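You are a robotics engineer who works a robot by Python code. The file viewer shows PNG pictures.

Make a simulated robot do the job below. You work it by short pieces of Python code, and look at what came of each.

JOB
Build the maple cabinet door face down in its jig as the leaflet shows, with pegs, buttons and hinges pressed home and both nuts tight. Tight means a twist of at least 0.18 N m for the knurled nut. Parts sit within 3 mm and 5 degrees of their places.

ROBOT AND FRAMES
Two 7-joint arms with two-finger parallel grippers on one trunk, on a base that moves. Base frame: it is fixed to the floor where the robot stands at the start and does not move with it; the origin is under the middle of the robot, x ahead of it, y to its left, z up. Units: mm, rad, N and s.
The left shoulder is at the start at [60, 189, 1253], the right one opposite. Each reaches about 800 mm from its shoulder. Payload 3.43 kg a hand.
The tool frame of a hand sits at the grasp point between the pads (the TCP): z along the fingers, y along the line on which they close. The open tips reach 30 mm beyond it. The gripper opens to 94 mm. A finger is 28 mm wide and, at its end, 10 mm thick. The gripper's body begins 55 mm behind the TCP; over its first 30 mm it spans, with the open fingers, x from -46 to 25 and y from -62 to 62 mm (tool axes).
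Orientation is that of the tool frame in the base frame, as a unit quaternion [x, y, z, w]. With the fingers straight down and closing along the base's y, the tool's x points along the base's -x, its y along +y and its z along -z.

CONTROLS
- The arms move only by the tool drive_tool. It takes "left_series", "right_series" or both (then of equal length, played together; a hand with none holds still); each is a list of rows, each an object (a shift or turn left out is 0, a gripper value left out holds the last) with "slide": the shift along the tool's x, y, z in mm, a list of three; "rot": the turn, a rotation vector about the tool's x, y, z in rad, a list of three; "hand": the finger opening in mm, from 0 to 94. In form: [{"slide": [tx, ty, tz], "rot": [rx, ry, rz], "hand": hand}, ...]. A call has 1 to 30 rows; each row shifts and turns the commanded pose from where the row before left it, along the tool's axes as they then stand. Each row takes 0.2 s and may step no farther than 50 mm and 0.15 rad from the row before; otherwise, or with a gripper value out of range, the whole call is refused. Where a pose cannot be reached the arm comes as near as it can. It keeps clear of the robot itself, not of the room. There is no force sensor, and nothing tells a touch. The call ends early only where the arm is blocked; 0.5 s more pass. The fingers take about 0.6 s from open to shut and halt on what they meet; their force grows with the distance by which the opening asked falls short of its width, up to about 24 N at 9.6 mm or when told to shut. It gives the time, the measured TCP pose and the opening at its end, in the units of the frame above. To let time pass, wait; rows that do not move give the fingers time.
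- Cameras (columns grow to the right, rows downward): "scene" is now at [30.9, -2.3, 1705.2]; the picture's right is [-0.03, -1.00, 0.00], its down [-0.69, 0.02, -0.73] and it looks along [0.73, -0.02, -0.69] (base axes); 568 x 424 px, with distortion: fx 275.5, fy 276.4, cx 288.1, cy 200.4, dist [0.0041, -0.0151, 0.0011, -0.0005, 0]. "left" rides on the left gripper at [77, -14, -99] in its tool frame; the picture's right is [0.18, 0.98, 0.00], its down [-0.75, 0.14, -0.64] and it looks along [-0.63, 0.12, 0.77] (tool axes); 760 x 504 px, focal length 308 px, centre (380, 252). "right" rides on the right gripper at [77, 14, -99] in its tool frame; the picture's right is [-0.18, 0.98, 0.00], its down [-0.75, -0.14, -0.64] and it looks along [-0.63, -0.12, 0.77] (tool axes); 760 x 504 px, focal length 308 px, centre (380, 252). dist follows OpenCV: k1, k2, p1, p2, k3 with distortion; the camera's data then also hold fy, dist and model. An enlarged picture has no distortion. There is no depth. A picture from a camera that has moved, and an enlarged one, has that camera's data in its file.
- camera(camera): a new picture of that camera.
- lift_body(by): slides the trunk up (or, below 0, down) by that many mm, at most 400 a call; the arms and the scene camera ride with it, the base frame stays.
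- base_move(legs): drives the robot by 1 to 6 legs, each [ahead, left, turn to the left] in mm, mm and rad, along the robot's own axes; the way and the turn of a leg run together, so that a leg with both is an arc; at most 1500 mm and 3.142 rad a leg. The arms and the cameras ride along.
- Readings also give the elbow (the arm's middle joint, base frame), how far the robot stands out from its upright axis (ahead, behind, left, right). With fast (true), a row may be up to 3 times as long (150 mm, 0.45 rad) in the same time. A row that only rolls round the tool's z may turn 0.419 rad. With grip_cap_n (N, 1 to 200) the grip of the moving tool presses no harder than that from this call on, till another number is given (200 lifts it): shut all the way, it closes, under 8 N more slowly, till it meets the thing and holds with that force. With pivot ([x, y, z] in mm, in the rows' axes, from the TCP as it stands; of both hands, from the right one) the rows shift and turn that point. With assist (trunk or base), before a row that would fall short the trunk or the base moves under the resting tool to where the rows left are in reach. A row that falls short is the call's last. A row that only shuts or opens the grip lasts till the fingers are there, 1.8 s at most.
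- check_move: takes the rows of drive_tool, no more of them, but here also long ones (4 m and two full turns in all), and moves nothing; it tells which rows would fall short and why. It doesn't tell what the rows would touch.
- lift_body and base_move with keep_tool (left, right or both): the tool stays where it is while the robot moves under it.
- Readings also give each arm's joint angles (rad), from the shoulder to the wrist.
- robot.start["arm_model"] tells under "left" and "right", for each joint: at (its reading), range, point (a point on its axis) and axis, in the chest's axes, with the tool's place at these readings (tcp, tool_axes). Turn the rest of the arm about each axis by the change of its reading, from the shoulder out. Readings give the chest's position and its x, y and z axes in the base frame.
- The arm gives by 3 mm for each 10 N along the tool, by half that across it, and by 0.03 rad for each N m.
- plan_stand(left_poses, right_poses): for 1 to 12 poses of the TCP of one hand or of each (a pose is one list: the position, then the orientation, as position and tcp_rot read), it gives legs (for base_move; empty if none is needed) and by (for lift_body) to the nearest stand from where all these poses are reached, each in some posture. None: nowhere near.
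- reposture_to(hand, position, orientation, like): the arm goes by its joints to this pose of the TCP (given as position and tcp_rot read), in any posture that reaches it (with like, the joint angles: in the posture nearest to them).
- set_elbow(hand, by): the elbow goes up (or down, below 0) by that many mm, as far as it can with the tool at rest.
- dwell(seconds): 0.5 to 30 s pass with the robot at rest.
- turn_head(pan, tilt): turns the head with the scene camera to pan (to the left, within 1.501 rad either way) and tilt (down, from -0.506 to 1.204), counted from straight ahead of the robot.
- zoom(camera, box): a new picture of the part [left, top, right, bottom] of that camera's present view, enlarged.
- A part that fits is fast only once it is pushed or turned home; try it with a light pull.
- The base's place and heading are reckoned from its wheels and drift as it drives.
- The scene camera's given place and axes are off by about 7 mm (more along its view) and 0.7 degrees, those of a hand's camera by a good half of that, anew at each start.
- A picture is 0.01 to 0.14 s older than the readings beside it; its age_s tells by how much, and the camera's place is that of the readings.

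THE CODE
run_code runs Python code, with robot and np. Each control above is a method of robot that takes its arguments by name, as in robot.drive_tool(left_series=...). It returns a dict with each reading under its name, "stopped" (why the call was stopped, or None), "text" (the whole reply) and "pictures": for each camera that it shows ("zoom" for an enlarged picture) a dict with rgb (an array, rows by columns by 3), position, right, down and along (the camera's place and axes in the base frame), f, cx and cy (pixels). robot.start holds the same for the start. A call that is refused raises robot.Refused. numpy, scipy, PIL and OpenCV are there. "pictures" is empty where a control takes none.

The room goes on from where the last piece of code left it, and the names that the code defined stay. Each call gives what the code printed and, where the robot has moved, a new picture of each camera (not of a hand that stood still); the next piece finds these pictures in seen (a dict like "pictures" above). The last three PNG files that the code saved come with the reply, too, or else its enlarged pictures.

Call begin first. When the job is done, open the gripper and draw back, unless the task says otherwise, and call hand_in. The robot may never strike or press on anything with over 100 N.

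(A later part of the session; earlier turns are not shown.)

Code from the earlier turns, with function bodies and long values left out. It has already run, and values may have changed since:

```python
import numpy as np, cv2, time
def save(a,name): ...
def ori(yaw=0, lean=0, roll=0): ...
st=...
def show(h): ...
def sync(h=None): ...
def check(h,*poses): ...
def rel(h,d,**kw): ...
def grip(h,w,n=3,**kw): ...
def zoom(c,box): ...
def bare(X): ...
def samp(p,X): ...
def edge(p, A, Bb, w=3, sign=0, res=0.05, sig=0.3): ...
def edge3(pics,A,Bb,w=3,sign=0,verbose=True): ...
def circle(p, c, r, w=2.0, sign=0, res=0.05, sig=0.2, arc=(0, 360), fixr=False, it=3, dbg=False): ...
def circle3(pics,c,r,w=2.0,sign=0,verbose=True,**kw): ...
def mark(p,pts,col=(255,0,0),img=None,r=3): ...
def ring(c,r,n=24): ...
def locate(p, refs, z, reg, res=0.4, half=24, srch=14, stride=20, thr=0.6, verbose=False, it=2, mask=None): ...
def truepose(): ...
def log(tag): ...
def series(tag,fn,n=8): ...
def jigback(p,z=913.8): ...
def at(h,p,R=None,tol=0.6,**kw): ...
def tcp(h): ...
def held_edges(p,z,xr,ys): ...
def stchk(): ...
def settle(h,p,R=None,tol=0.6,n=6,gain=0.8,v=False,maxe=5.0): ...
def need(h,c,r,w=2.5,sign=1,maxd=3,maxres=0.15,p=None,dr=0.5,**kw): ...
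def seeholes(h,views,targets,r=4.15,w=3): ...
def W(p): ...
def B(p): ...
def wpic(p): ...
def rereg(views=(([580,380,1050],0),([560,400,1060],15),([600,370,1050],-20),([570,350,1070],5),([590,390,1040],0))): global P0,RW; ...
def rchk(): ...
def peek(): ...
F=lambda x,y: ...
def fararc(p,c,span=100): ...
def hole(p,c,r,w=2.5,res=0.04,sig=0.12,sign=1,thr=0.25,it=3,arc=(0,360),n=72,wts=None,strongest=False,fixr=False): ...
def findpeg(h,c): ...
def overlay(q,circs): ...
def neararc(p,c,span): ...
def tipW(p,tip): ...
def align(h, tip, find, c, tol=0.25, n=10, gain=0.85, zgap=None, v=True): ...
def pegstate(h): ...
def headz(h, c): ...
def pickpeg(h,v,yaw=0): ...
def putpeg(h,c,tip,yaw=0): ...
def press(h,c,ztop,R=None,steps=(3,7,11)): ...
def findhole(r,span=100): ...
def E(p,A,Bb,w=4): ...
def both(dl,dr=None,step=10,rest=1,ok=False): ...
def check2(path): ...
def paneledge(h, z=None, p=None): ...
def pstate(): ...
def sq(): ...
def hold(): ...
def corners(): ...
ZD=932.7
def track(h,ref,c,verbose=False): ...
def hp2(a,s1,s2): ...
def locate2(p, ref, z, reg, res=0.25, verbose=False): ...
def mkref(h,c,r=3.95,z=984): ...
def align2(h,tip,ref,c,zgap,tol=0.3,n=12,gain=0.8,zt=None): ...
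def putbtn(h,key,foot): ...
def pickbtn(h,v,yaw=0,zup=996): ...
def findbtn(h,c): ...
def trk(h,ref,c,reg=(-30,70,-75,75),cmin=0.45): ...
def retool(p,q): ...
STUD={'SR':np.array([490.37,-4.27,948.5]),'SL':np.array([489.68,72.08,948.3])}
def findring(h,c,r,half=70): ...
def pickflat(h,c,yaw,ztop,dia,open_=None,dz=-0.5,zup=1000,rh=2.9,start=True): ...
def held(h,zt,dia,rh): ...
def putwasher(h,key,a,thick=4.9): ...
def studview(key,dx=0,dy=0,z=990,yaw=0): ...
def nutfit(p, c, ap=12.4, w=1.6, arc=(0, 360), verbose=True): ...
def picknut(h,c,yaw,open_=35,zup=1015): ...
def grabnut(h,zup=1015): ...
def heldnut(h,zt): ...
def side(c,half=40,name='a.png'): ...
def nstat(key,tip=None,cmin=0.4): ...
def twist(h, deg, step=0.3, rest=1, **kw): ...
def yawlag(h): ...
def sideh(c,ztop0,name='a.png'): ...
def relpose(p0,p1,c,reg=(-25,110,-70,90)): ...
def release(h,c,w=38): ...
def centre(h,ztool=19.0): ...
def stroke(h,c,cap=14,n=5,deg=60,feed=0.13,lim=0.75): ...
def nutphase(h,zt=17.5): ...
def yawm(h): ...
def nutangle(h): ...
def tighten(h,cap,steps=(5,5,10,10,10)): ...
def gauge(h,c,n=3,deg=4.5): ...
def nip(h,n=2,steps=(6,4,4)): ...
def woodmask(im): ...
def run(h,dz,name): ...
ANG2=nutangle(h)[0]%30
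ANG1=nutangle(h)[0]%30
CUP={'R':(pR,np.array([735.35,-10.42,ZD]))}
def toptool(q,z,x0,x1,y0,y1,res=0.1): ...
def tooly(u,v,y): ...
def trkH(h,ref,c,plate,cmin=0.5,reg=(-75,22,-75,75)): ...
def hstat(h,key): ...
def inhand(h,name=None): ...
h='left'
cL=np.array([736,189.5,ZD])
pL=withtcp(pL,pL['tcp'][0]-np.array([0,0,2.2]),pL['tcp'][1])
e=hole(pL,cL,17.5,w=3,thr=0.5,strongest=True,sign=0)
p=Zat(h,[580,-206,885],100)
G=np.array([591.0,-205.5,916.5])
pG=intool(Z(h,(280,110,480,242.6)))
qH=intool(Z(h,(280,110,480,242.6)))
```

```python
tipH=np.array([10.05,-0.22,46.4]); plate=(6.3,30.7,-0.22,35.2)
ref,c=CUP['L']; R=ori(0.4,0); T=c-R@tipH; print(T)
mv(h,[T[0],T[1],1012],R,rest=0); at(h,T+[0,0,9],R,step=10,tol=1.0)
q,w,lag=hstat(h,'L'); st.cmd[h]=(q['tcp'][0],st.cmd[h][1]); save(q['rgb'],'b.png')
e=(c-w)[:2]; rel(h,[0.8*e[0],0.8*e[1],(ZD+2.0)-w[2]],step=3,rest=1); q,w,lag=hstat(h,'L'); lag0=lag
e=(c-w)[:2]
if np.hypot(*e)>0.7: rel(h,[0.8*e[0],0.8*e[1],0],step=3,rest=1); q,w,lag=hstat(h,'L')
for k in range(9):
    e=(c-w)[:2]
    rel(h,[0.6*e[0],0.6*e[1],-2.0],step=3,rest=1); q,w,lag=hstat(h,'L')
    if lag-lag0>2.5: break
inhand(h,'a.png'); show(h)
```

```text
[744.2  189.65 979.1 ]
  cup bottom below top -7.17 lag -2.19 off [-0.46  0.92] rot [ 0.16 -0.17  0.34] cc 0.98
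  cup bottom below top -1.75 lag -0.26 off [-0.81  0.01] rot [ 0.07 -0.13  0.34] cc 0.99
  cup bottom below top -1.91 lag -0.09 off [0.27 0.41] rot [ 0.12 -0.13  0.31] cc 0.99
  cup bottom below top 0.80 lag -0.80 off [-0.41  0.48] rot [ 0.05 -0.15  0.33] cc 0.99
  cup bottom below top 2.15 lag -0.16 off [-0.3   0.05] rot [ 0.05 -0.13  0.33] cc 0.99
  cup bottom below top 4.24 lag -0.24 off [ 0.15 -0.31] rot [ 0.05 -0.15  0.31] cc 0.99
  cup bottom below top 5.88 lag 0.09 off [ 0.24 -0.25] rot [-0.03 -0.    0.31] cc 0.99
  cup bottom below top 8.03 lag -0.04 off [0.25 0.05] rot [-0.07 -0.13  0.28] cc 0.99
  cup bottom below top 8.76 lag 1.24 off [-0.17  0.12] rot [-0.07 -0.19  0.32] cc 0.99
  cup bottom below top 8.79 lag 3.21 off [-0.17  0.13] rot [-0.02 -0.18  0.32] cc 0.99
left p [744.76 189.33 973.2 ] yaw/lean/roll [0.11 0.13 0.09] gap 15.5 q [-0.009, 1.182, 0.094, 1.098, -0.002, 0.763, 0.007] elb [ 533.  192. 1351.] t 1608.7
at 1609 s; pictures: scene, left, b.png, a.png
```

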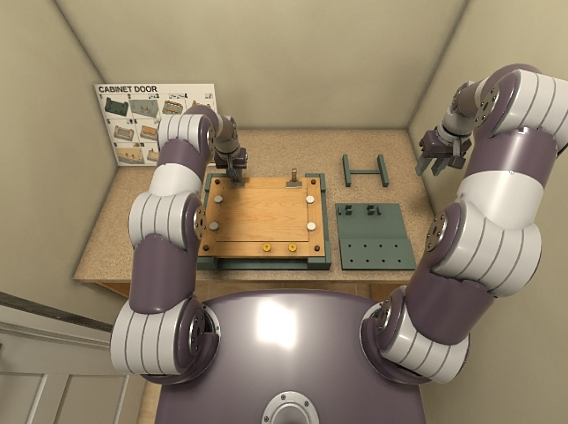

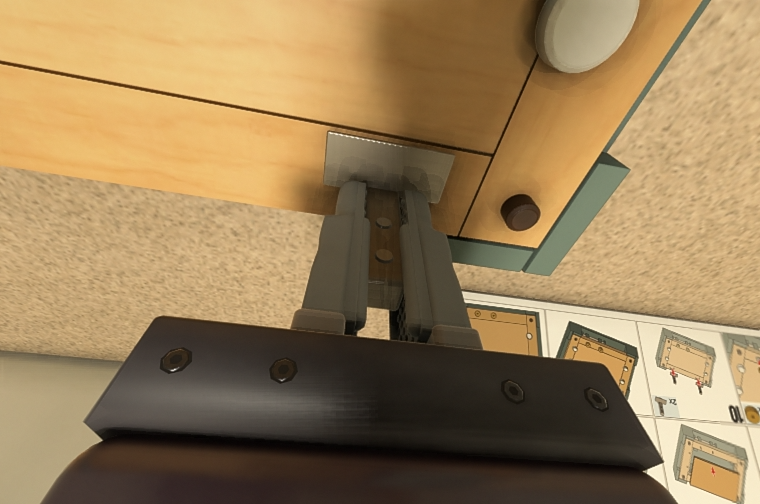

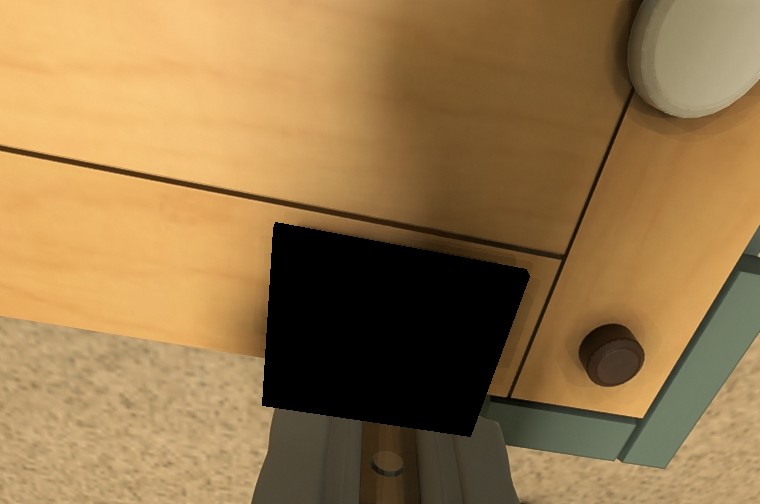

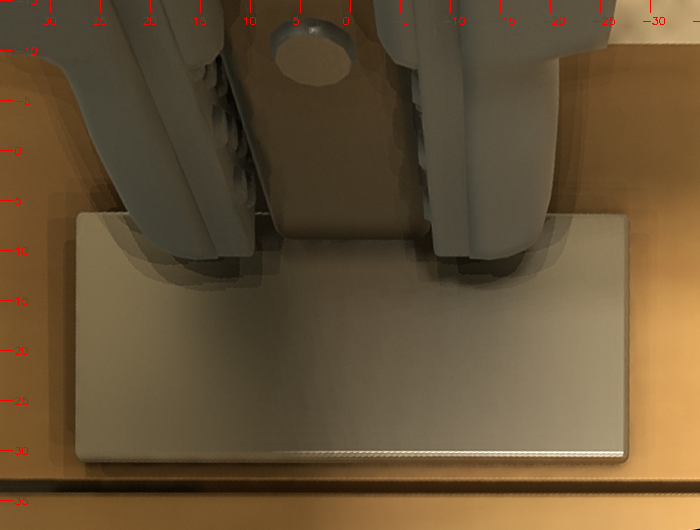

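```python
for k in range(3):
    rel(h,[0,0,-2.2],step=3,rest=1); q,w,lag=hstat(h,'L')
inhand(h,'a.png')
rel(h,[0,0,9.8],step=4,rest=1); q,w,lag=hstat(h,'L')
rel(h,[0,0,1.8],step=4,rest=1); q,w,lag=hstat(h,'L')
rel(h,[0,0,-3.3],step=4,rest=1); q,w,lag=hstat(h,'L'); show(h)
```

```text
cup bottom below top 8.81 lag 5.40 off [-0.16  0.15] rot [-0.06 -0.2   0.3 ] cc 0.99
  cup bottom below top 8.77 lag 7.64 off [-0.17  0.12] rot [-0.05 -0.22  0.3 ] cc 0.99
  cup bottom below top 8.87 lag 9.74 off [-0.07  0.14] rot [-0.01 -0.24  0.29] cc 0.99
  cup bottom below top 8.84 lag -0.02 off [-0.04  0.13] rot [-0.02 -0.29  0.27] cc 0.99
  cup bottom below top 8.90 lag -1.88 off [-0.04  0.16] rot [-0.04 -0.26  0.28] cc 0.99
  cup bottom below top 8.86 lag 1.46 off [-0.05  0.14] rot [-0.05 -0.28  0.27] cc 0.99
left p [744.79 189.43 973.1 ] yaw/lean/roll [0.11 0.25 0.07] gap 15.5 q [-0.007, 1.176, 0.098, 1.101, 0.0, 0.759, 0.005] elb [ 529.  188. 1350.] t 1612.3
at 1612 s; pictures: scene, a.png
```

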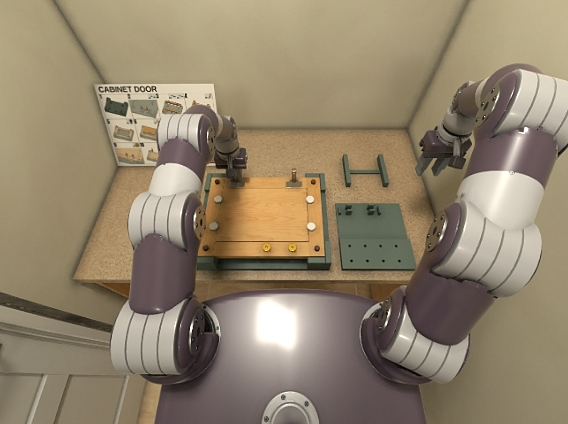

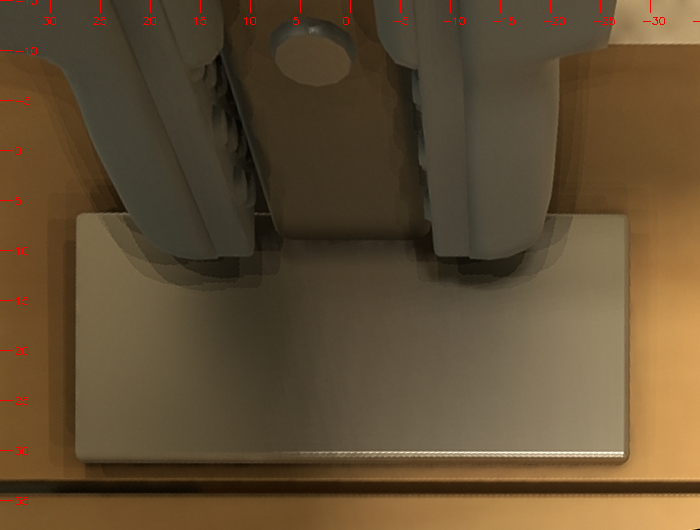

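```python
rel(h,[0,0,1.0],step=4,rest=0); grip(h,36,n=1); rel(h,[0,0,25],step=8,rest=1)
p=Zat(h,[730,189.5,935],100); save(top(p,934.8,700,765,150,230,0.1,10),'a.png')
rel(h,[0,0,45],step=15,rest=0); sync(h); grip(h,90,n=0)
for P,R in (([680,189.5,1000],ori(0,45)),([690,100,1000],ori(-20,45)),([680,30,1000],ori(-25,45))):
    print(P,check(h,([680,189.5,1050],ori(0,20)),(P,R)))
show(h)
```

```text
[680, 189.5, 1000] every row is in reach
[690, 100, 1000] every row is in reach
[680, 30, 1000] every row is in reach
left p [ 744.17  190.31 1043.2 ] yaw/lean/roll [0.11 0.15 0.2 ] gap 89.7 q [-0.007, 1.023, 0.08, 1.178, -0.002, 0.855, 0.005] elb [ 513.  190. 1397.] t 1616.6
at 1617 s; pictures: scene, left, a.png
```

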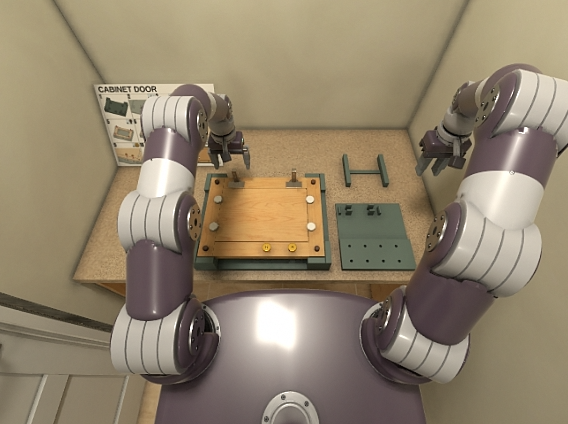

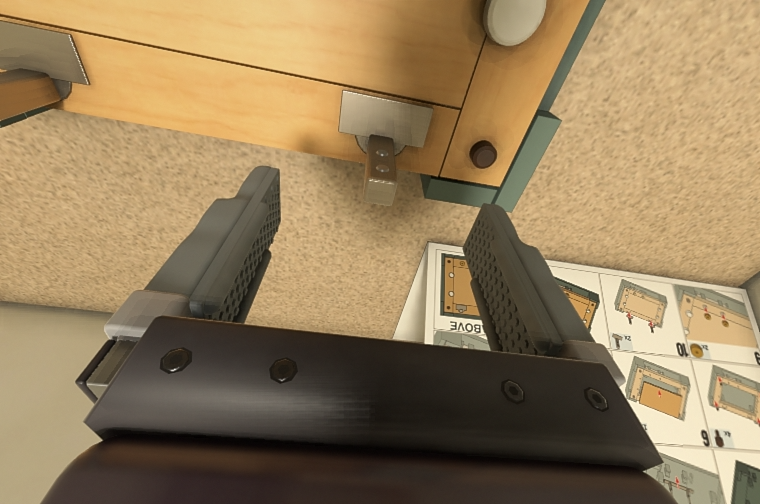

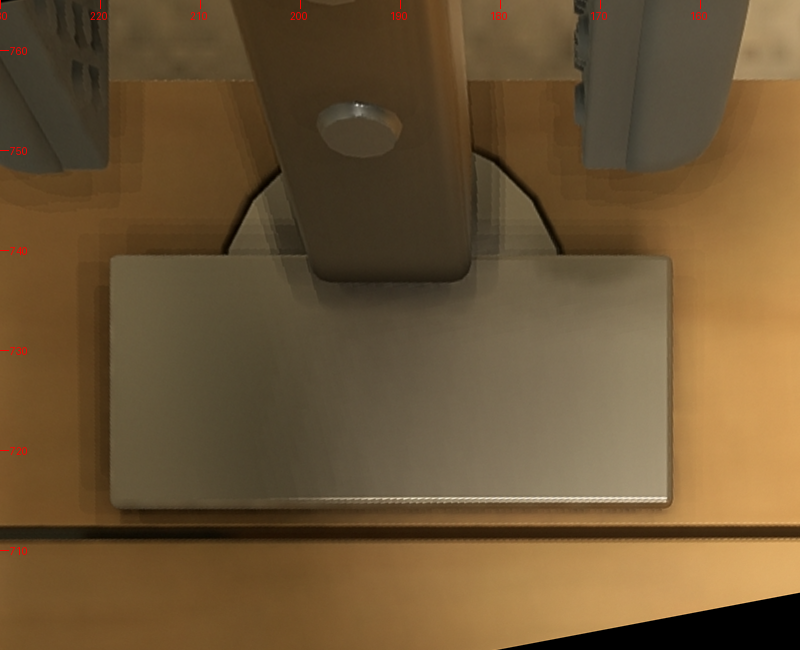

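```python
mv(h,[670,189.5,1060],ori(0,0),rest=0); mv(h,[660,189.5,1050],ori(0,45),rest=1); show(h)
mv(h,[660,189.5,1000],ori(0,45),step=20,rest=2); show(h)
fl=lambda p:np.ascontiguousarray(p['rgb'][::-1,::-1])
a=Zat(h,[730,189.5,945],64); save(fl(a),'a.png'); GL=a
```

```text
left p [ 659.75  188.3  1052.9 ] yaw/lean/roll [-0.1  45.02  0.21] gap 89.7 q [-0.014, 0.466, 0.604, 1.958, 0.014, -0.672, -0.005] elb [ 449.  189. 1464.] t 1619.2
left p [660.17 187.71 999.3 ] yaw/lean/roll [ 0.05 45.01  0.15] gap 89.7 q [-0.014, 0.628, 0.66, 1.841, 0.012, -0.773, -0.003] elb [ 476.  191. 1413.] t 1620.5
at 1621 s; pictures: scene, left, a.png
```

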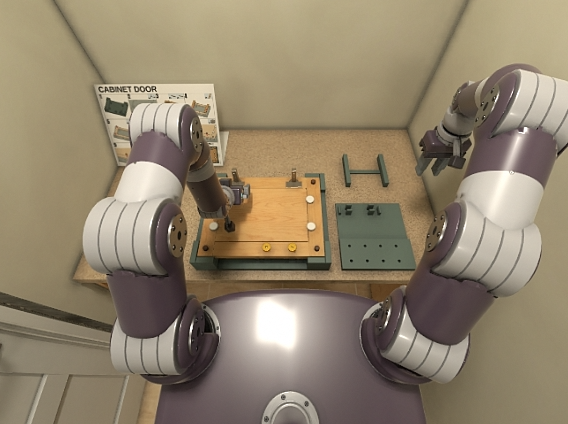

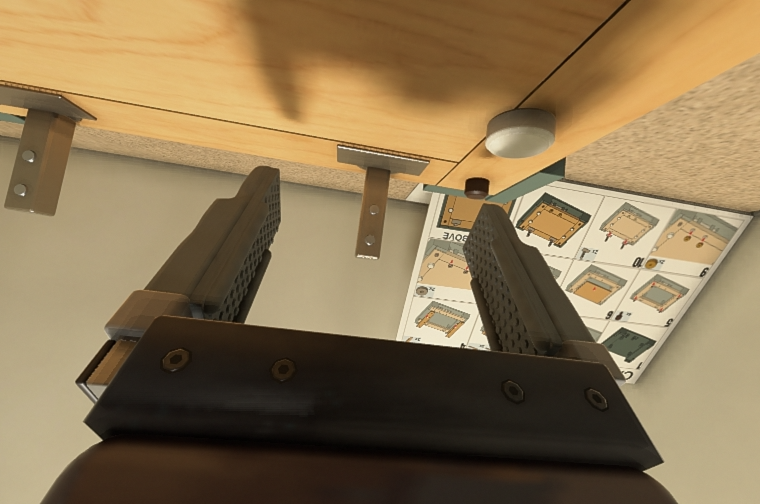

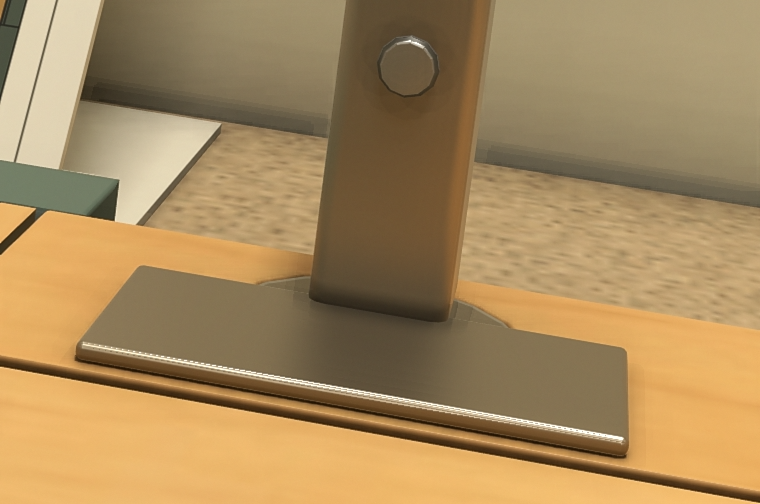

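```python
b1=fl(Zat(h,[663,242,938],64)); b2=fl(Zat(h,[735.5,258,938],64))
print(check(h,([665,10,1000],ori(-15,45))))
mv(h,[665,10,1000],ori(-15,45),step=25,rest=2); show(h)
save(fl(Zat(h,[730,-10,945],64)),'a.png')
b3=fl(Zat(h,[663,-64,938],64)); b4=fl(Zat(h,[734.6,-79,938],64))
save(np.concatenate([np.concatenate([b1,b2],1),np.concatenate([b3,b4],1)],0),'b.png')
```

```text
every row is in reach
left p [666.59  11.75 999.7 ] yaw/lean/roll [-14.97  44.5    0.14] gap 89.7 q [-0.438, 0.688, 0.597, 1.717, 0.204, -0.644, -0.042] elb [ 457.   83. 1407.] t 1622.8
at 1623 s; pictures: scene, left, a.png, b.png
```

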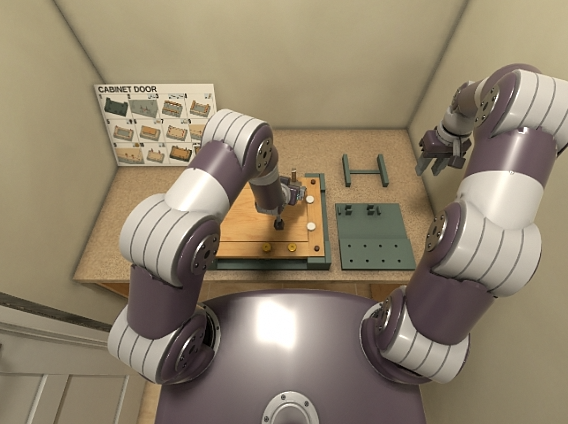

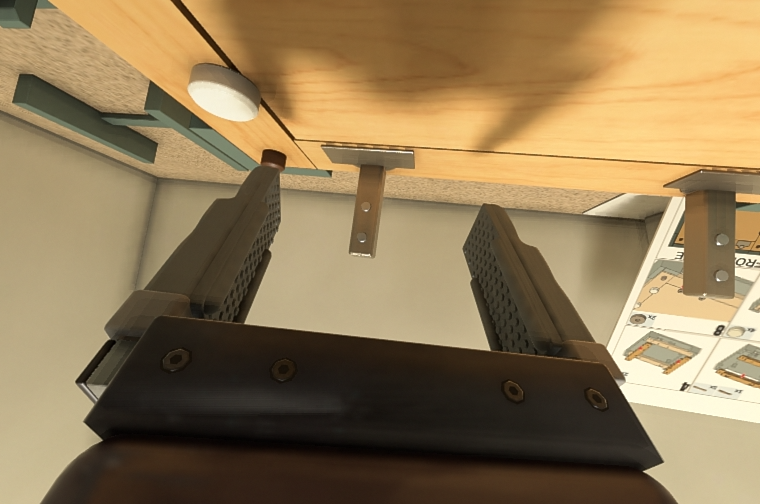

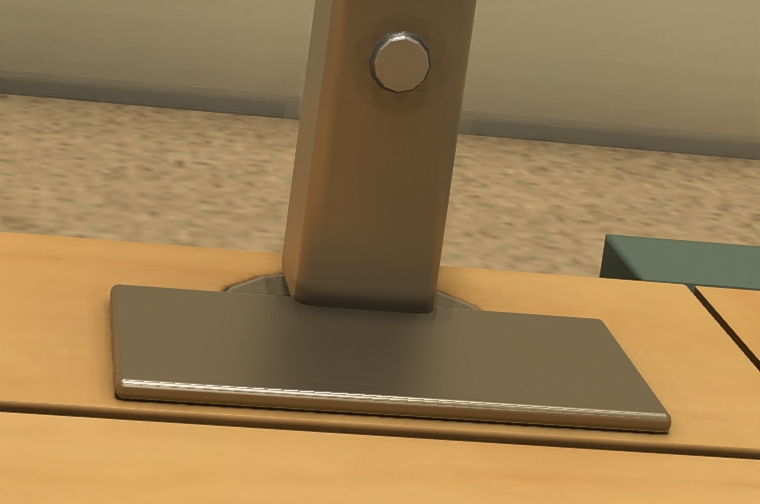

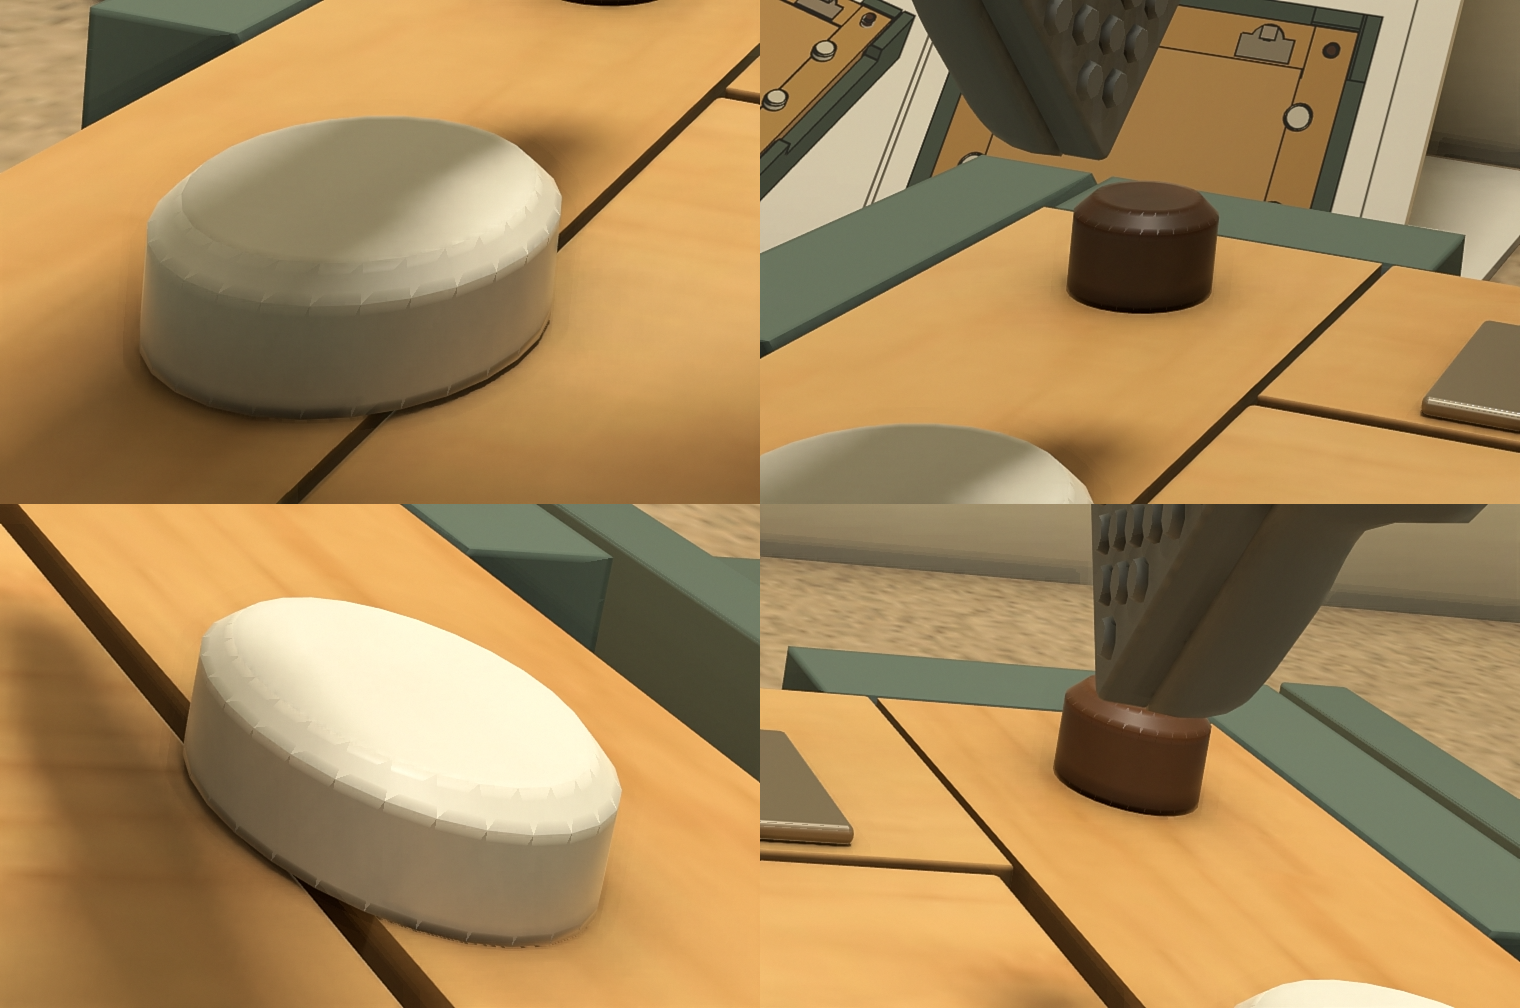

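```python
mv(h,[650,30,1050],ori(-15,45),rest=0); mv(h,[660,189.5,1060],ori(0,45),rest=0); mv(h,[660,189.5,1070],ori(0,0),rest=0)
print(check(h,([560,200,1050],ori(0,0)),([520,215,1010],ori(0,0))))
mv(h,[560,200,1050],ori(0,0),rest=0); mv(h,[560,190,1010],ori(90,0),rest=2); show(h)
f1=fl(Zat(h,[563.7,243.4,938],64)); f2=fl(Zat(h,[490,257.5,938],64))
mv(h,[560,-5,1010],ori(0,0),rest=0); mv(h,[555,-10,1010],ori(-90,0),rest=2); show(h)
f3=fl(Zat(h,[562.7,-63.5,938],64)); f4=fl(Zat(h,[489.6,-79,938],64))
save(np.concatenate([np.concatenate([f1,f2],1),np.concatenate([f3,f4],1)],0),'b.png')
```

```text
every row is in reach
left p [ 559.57  188.48 1010.5 ] yaw/lean/roll [90.37 -0.    0.41] gap 89.7 q [-0.012, 0.536, 0.471, 1.866, 0.0, 0.274, 1.583] elb [ 455.  187. 1470.] t 1631.1
left p [ 553.24  -10.98 1009.8 ] yaw/lean/roll [-90.04   0.35   0.1 ] gap 89.7 q [-0.546, 0.648, 0.426, 1.686, 0.016, 0.375, -1.047] elb [ 435.   61. 1452.] t 1637.7
at 1638 s; pictures: scene, left, b.png
```

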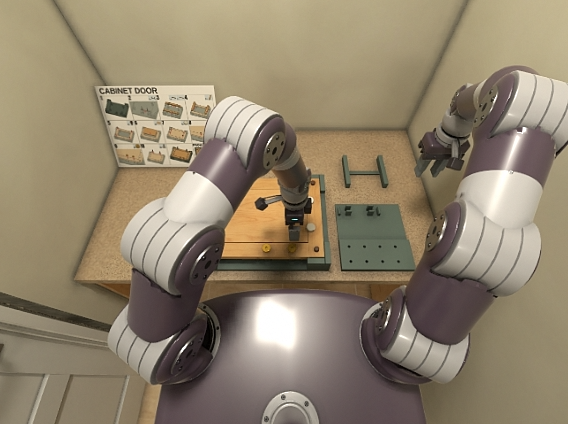

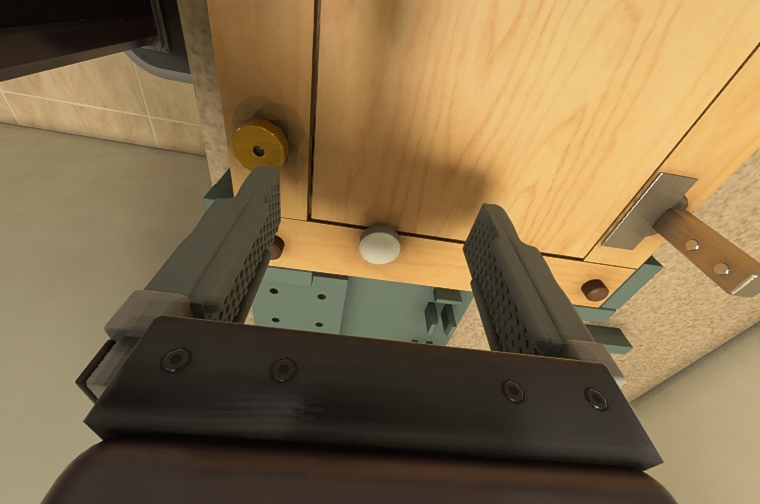

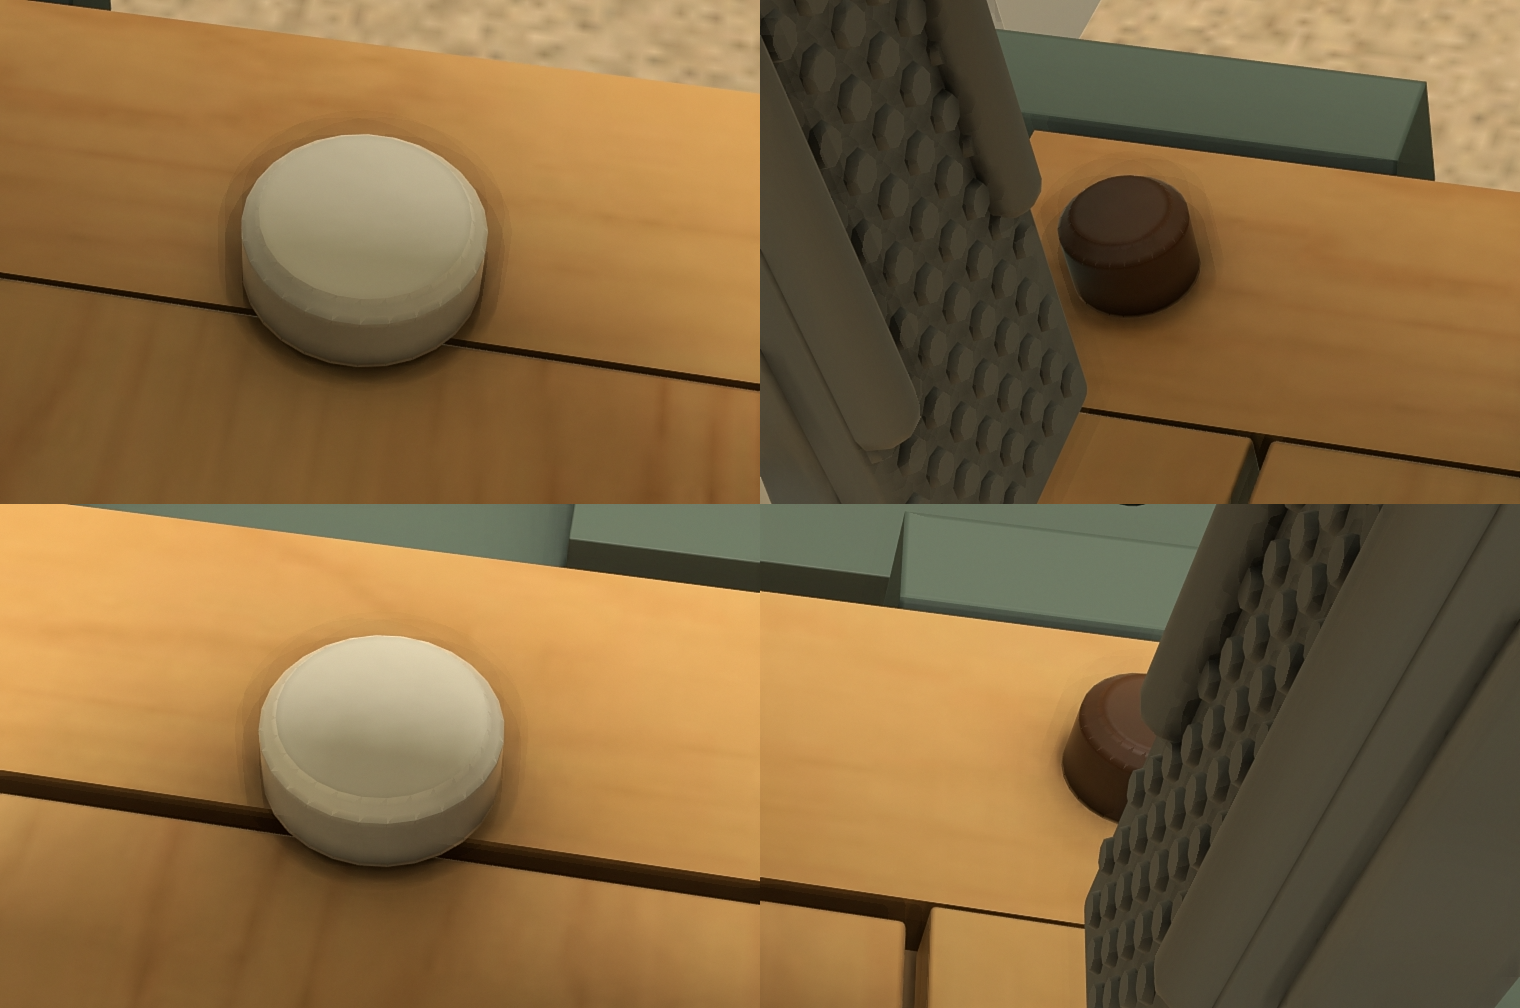

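```python
mv(h,[540,20,1030],ori(0,0),rest=0); mv(h,[515,34,1030],ori(0,0),rest=2)
ims=[]
for k,A in (('SR',ANG1),('SL',ANG2)):
    cc=np.array([489.8,STUD[k][1],949.6]); p=Zat(h,cc,64); print(k,'expected flat normal %.1f'%((-A+15)%30-15)); nutfit(p,cc,ap=12.62,w=2.5); ims.append(fl(p))
save(np.concatenate(ims,1),'a.png')
mv(h,[520,200,1100],ori(0,0),rest=0); mv(h,[500,400,1150],ori(0,0),hand=94,rest=2)
grip('right',94,n=2); show('left'); show('right')
p=zoom('scene',(170,140,370,289)); save(p['rgb'],'b.png')
```

```text
SR expected flat normal 5.2
  nut [490.17  -5.31] apothem 12.68 flat normal 5.7 res 0.042 n 180
SL expected flat normal 1.5
  nut [489.86  72.23] apothem 12.69 flat normal 1.3 res 0.065 n 180
left p [ 499.86  402.55 1151.3 ] yaw/lean/roll [-0.25  0.06  0.34] gap 93.7 q [0.646, 0.227, 0.328, 1.897, -0.002, 0.682, -0.654] elb [ 339.  279. 1545.] t 1647.0
right p [ 641.08 -370.13 1146.2 ] yaw/lean/roll [ 0.45  0.45 -0.09] gap 93.8 q [0.419, 0.534, 0.284, 1.424, 0.003, 0.89, -0.422] elb [ 422. -280. 1493.] t 1647.0
at 1647 s; pictures: scene, right, left, a.png, b.png
```

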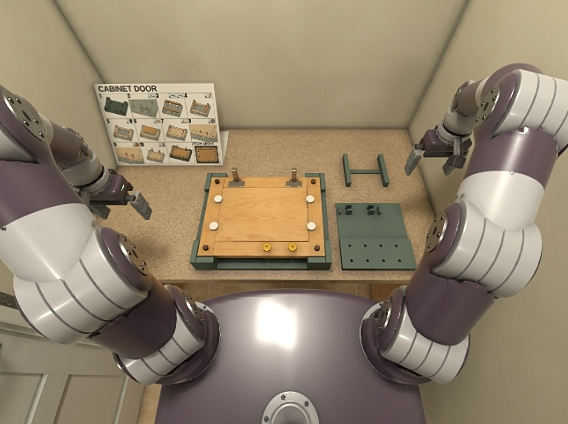

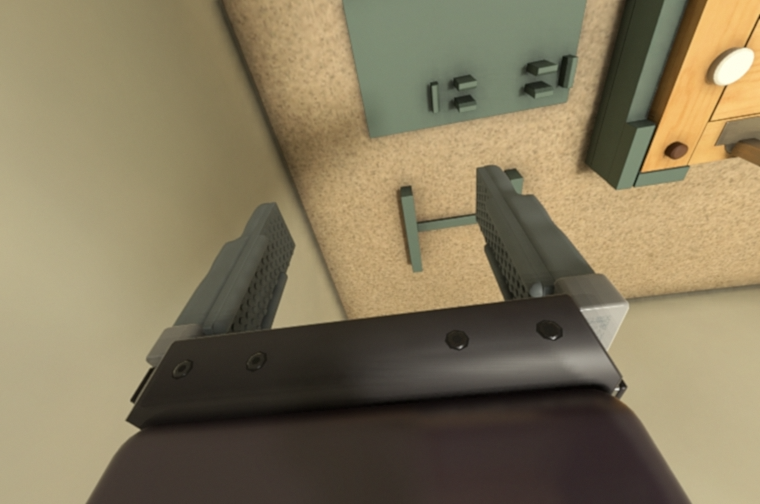

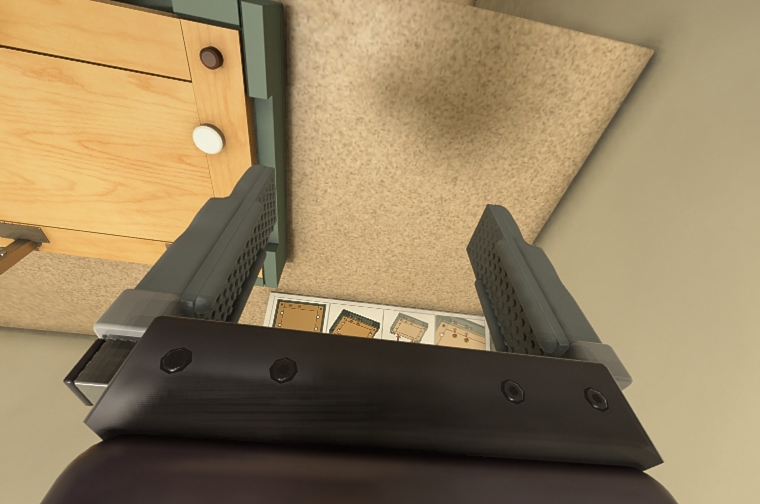

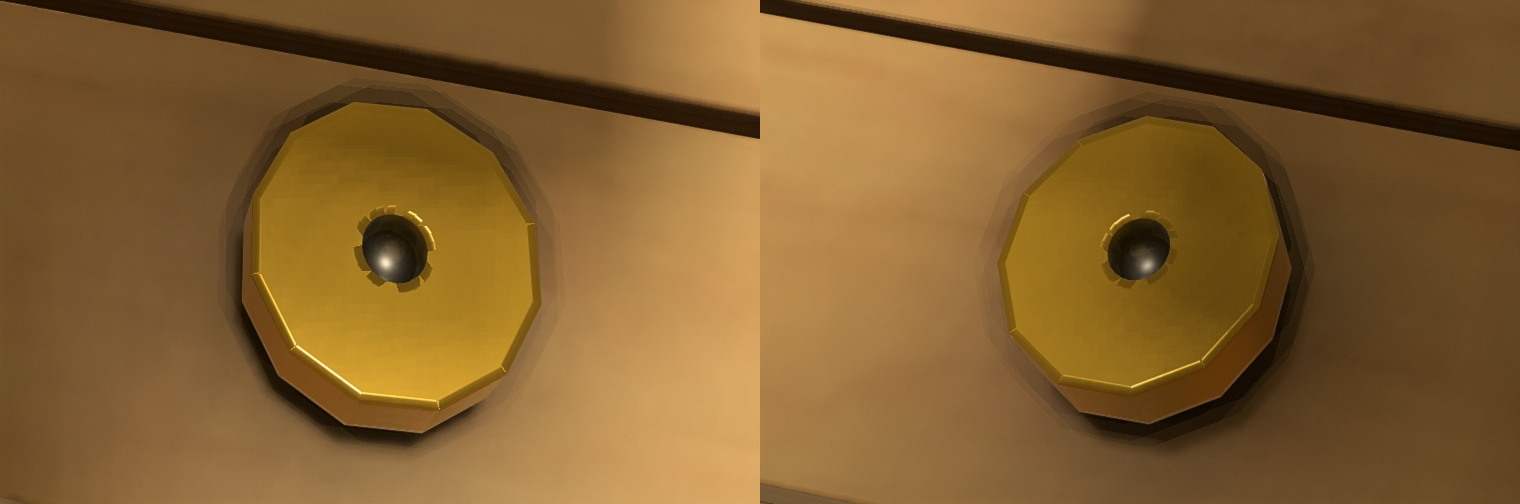

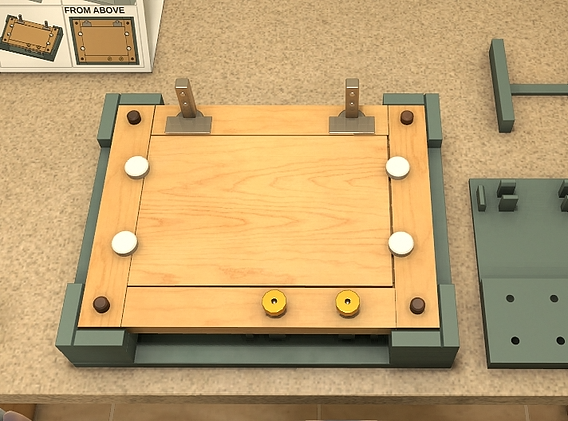

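Request:
hand_in()

```text
Handed in.
```

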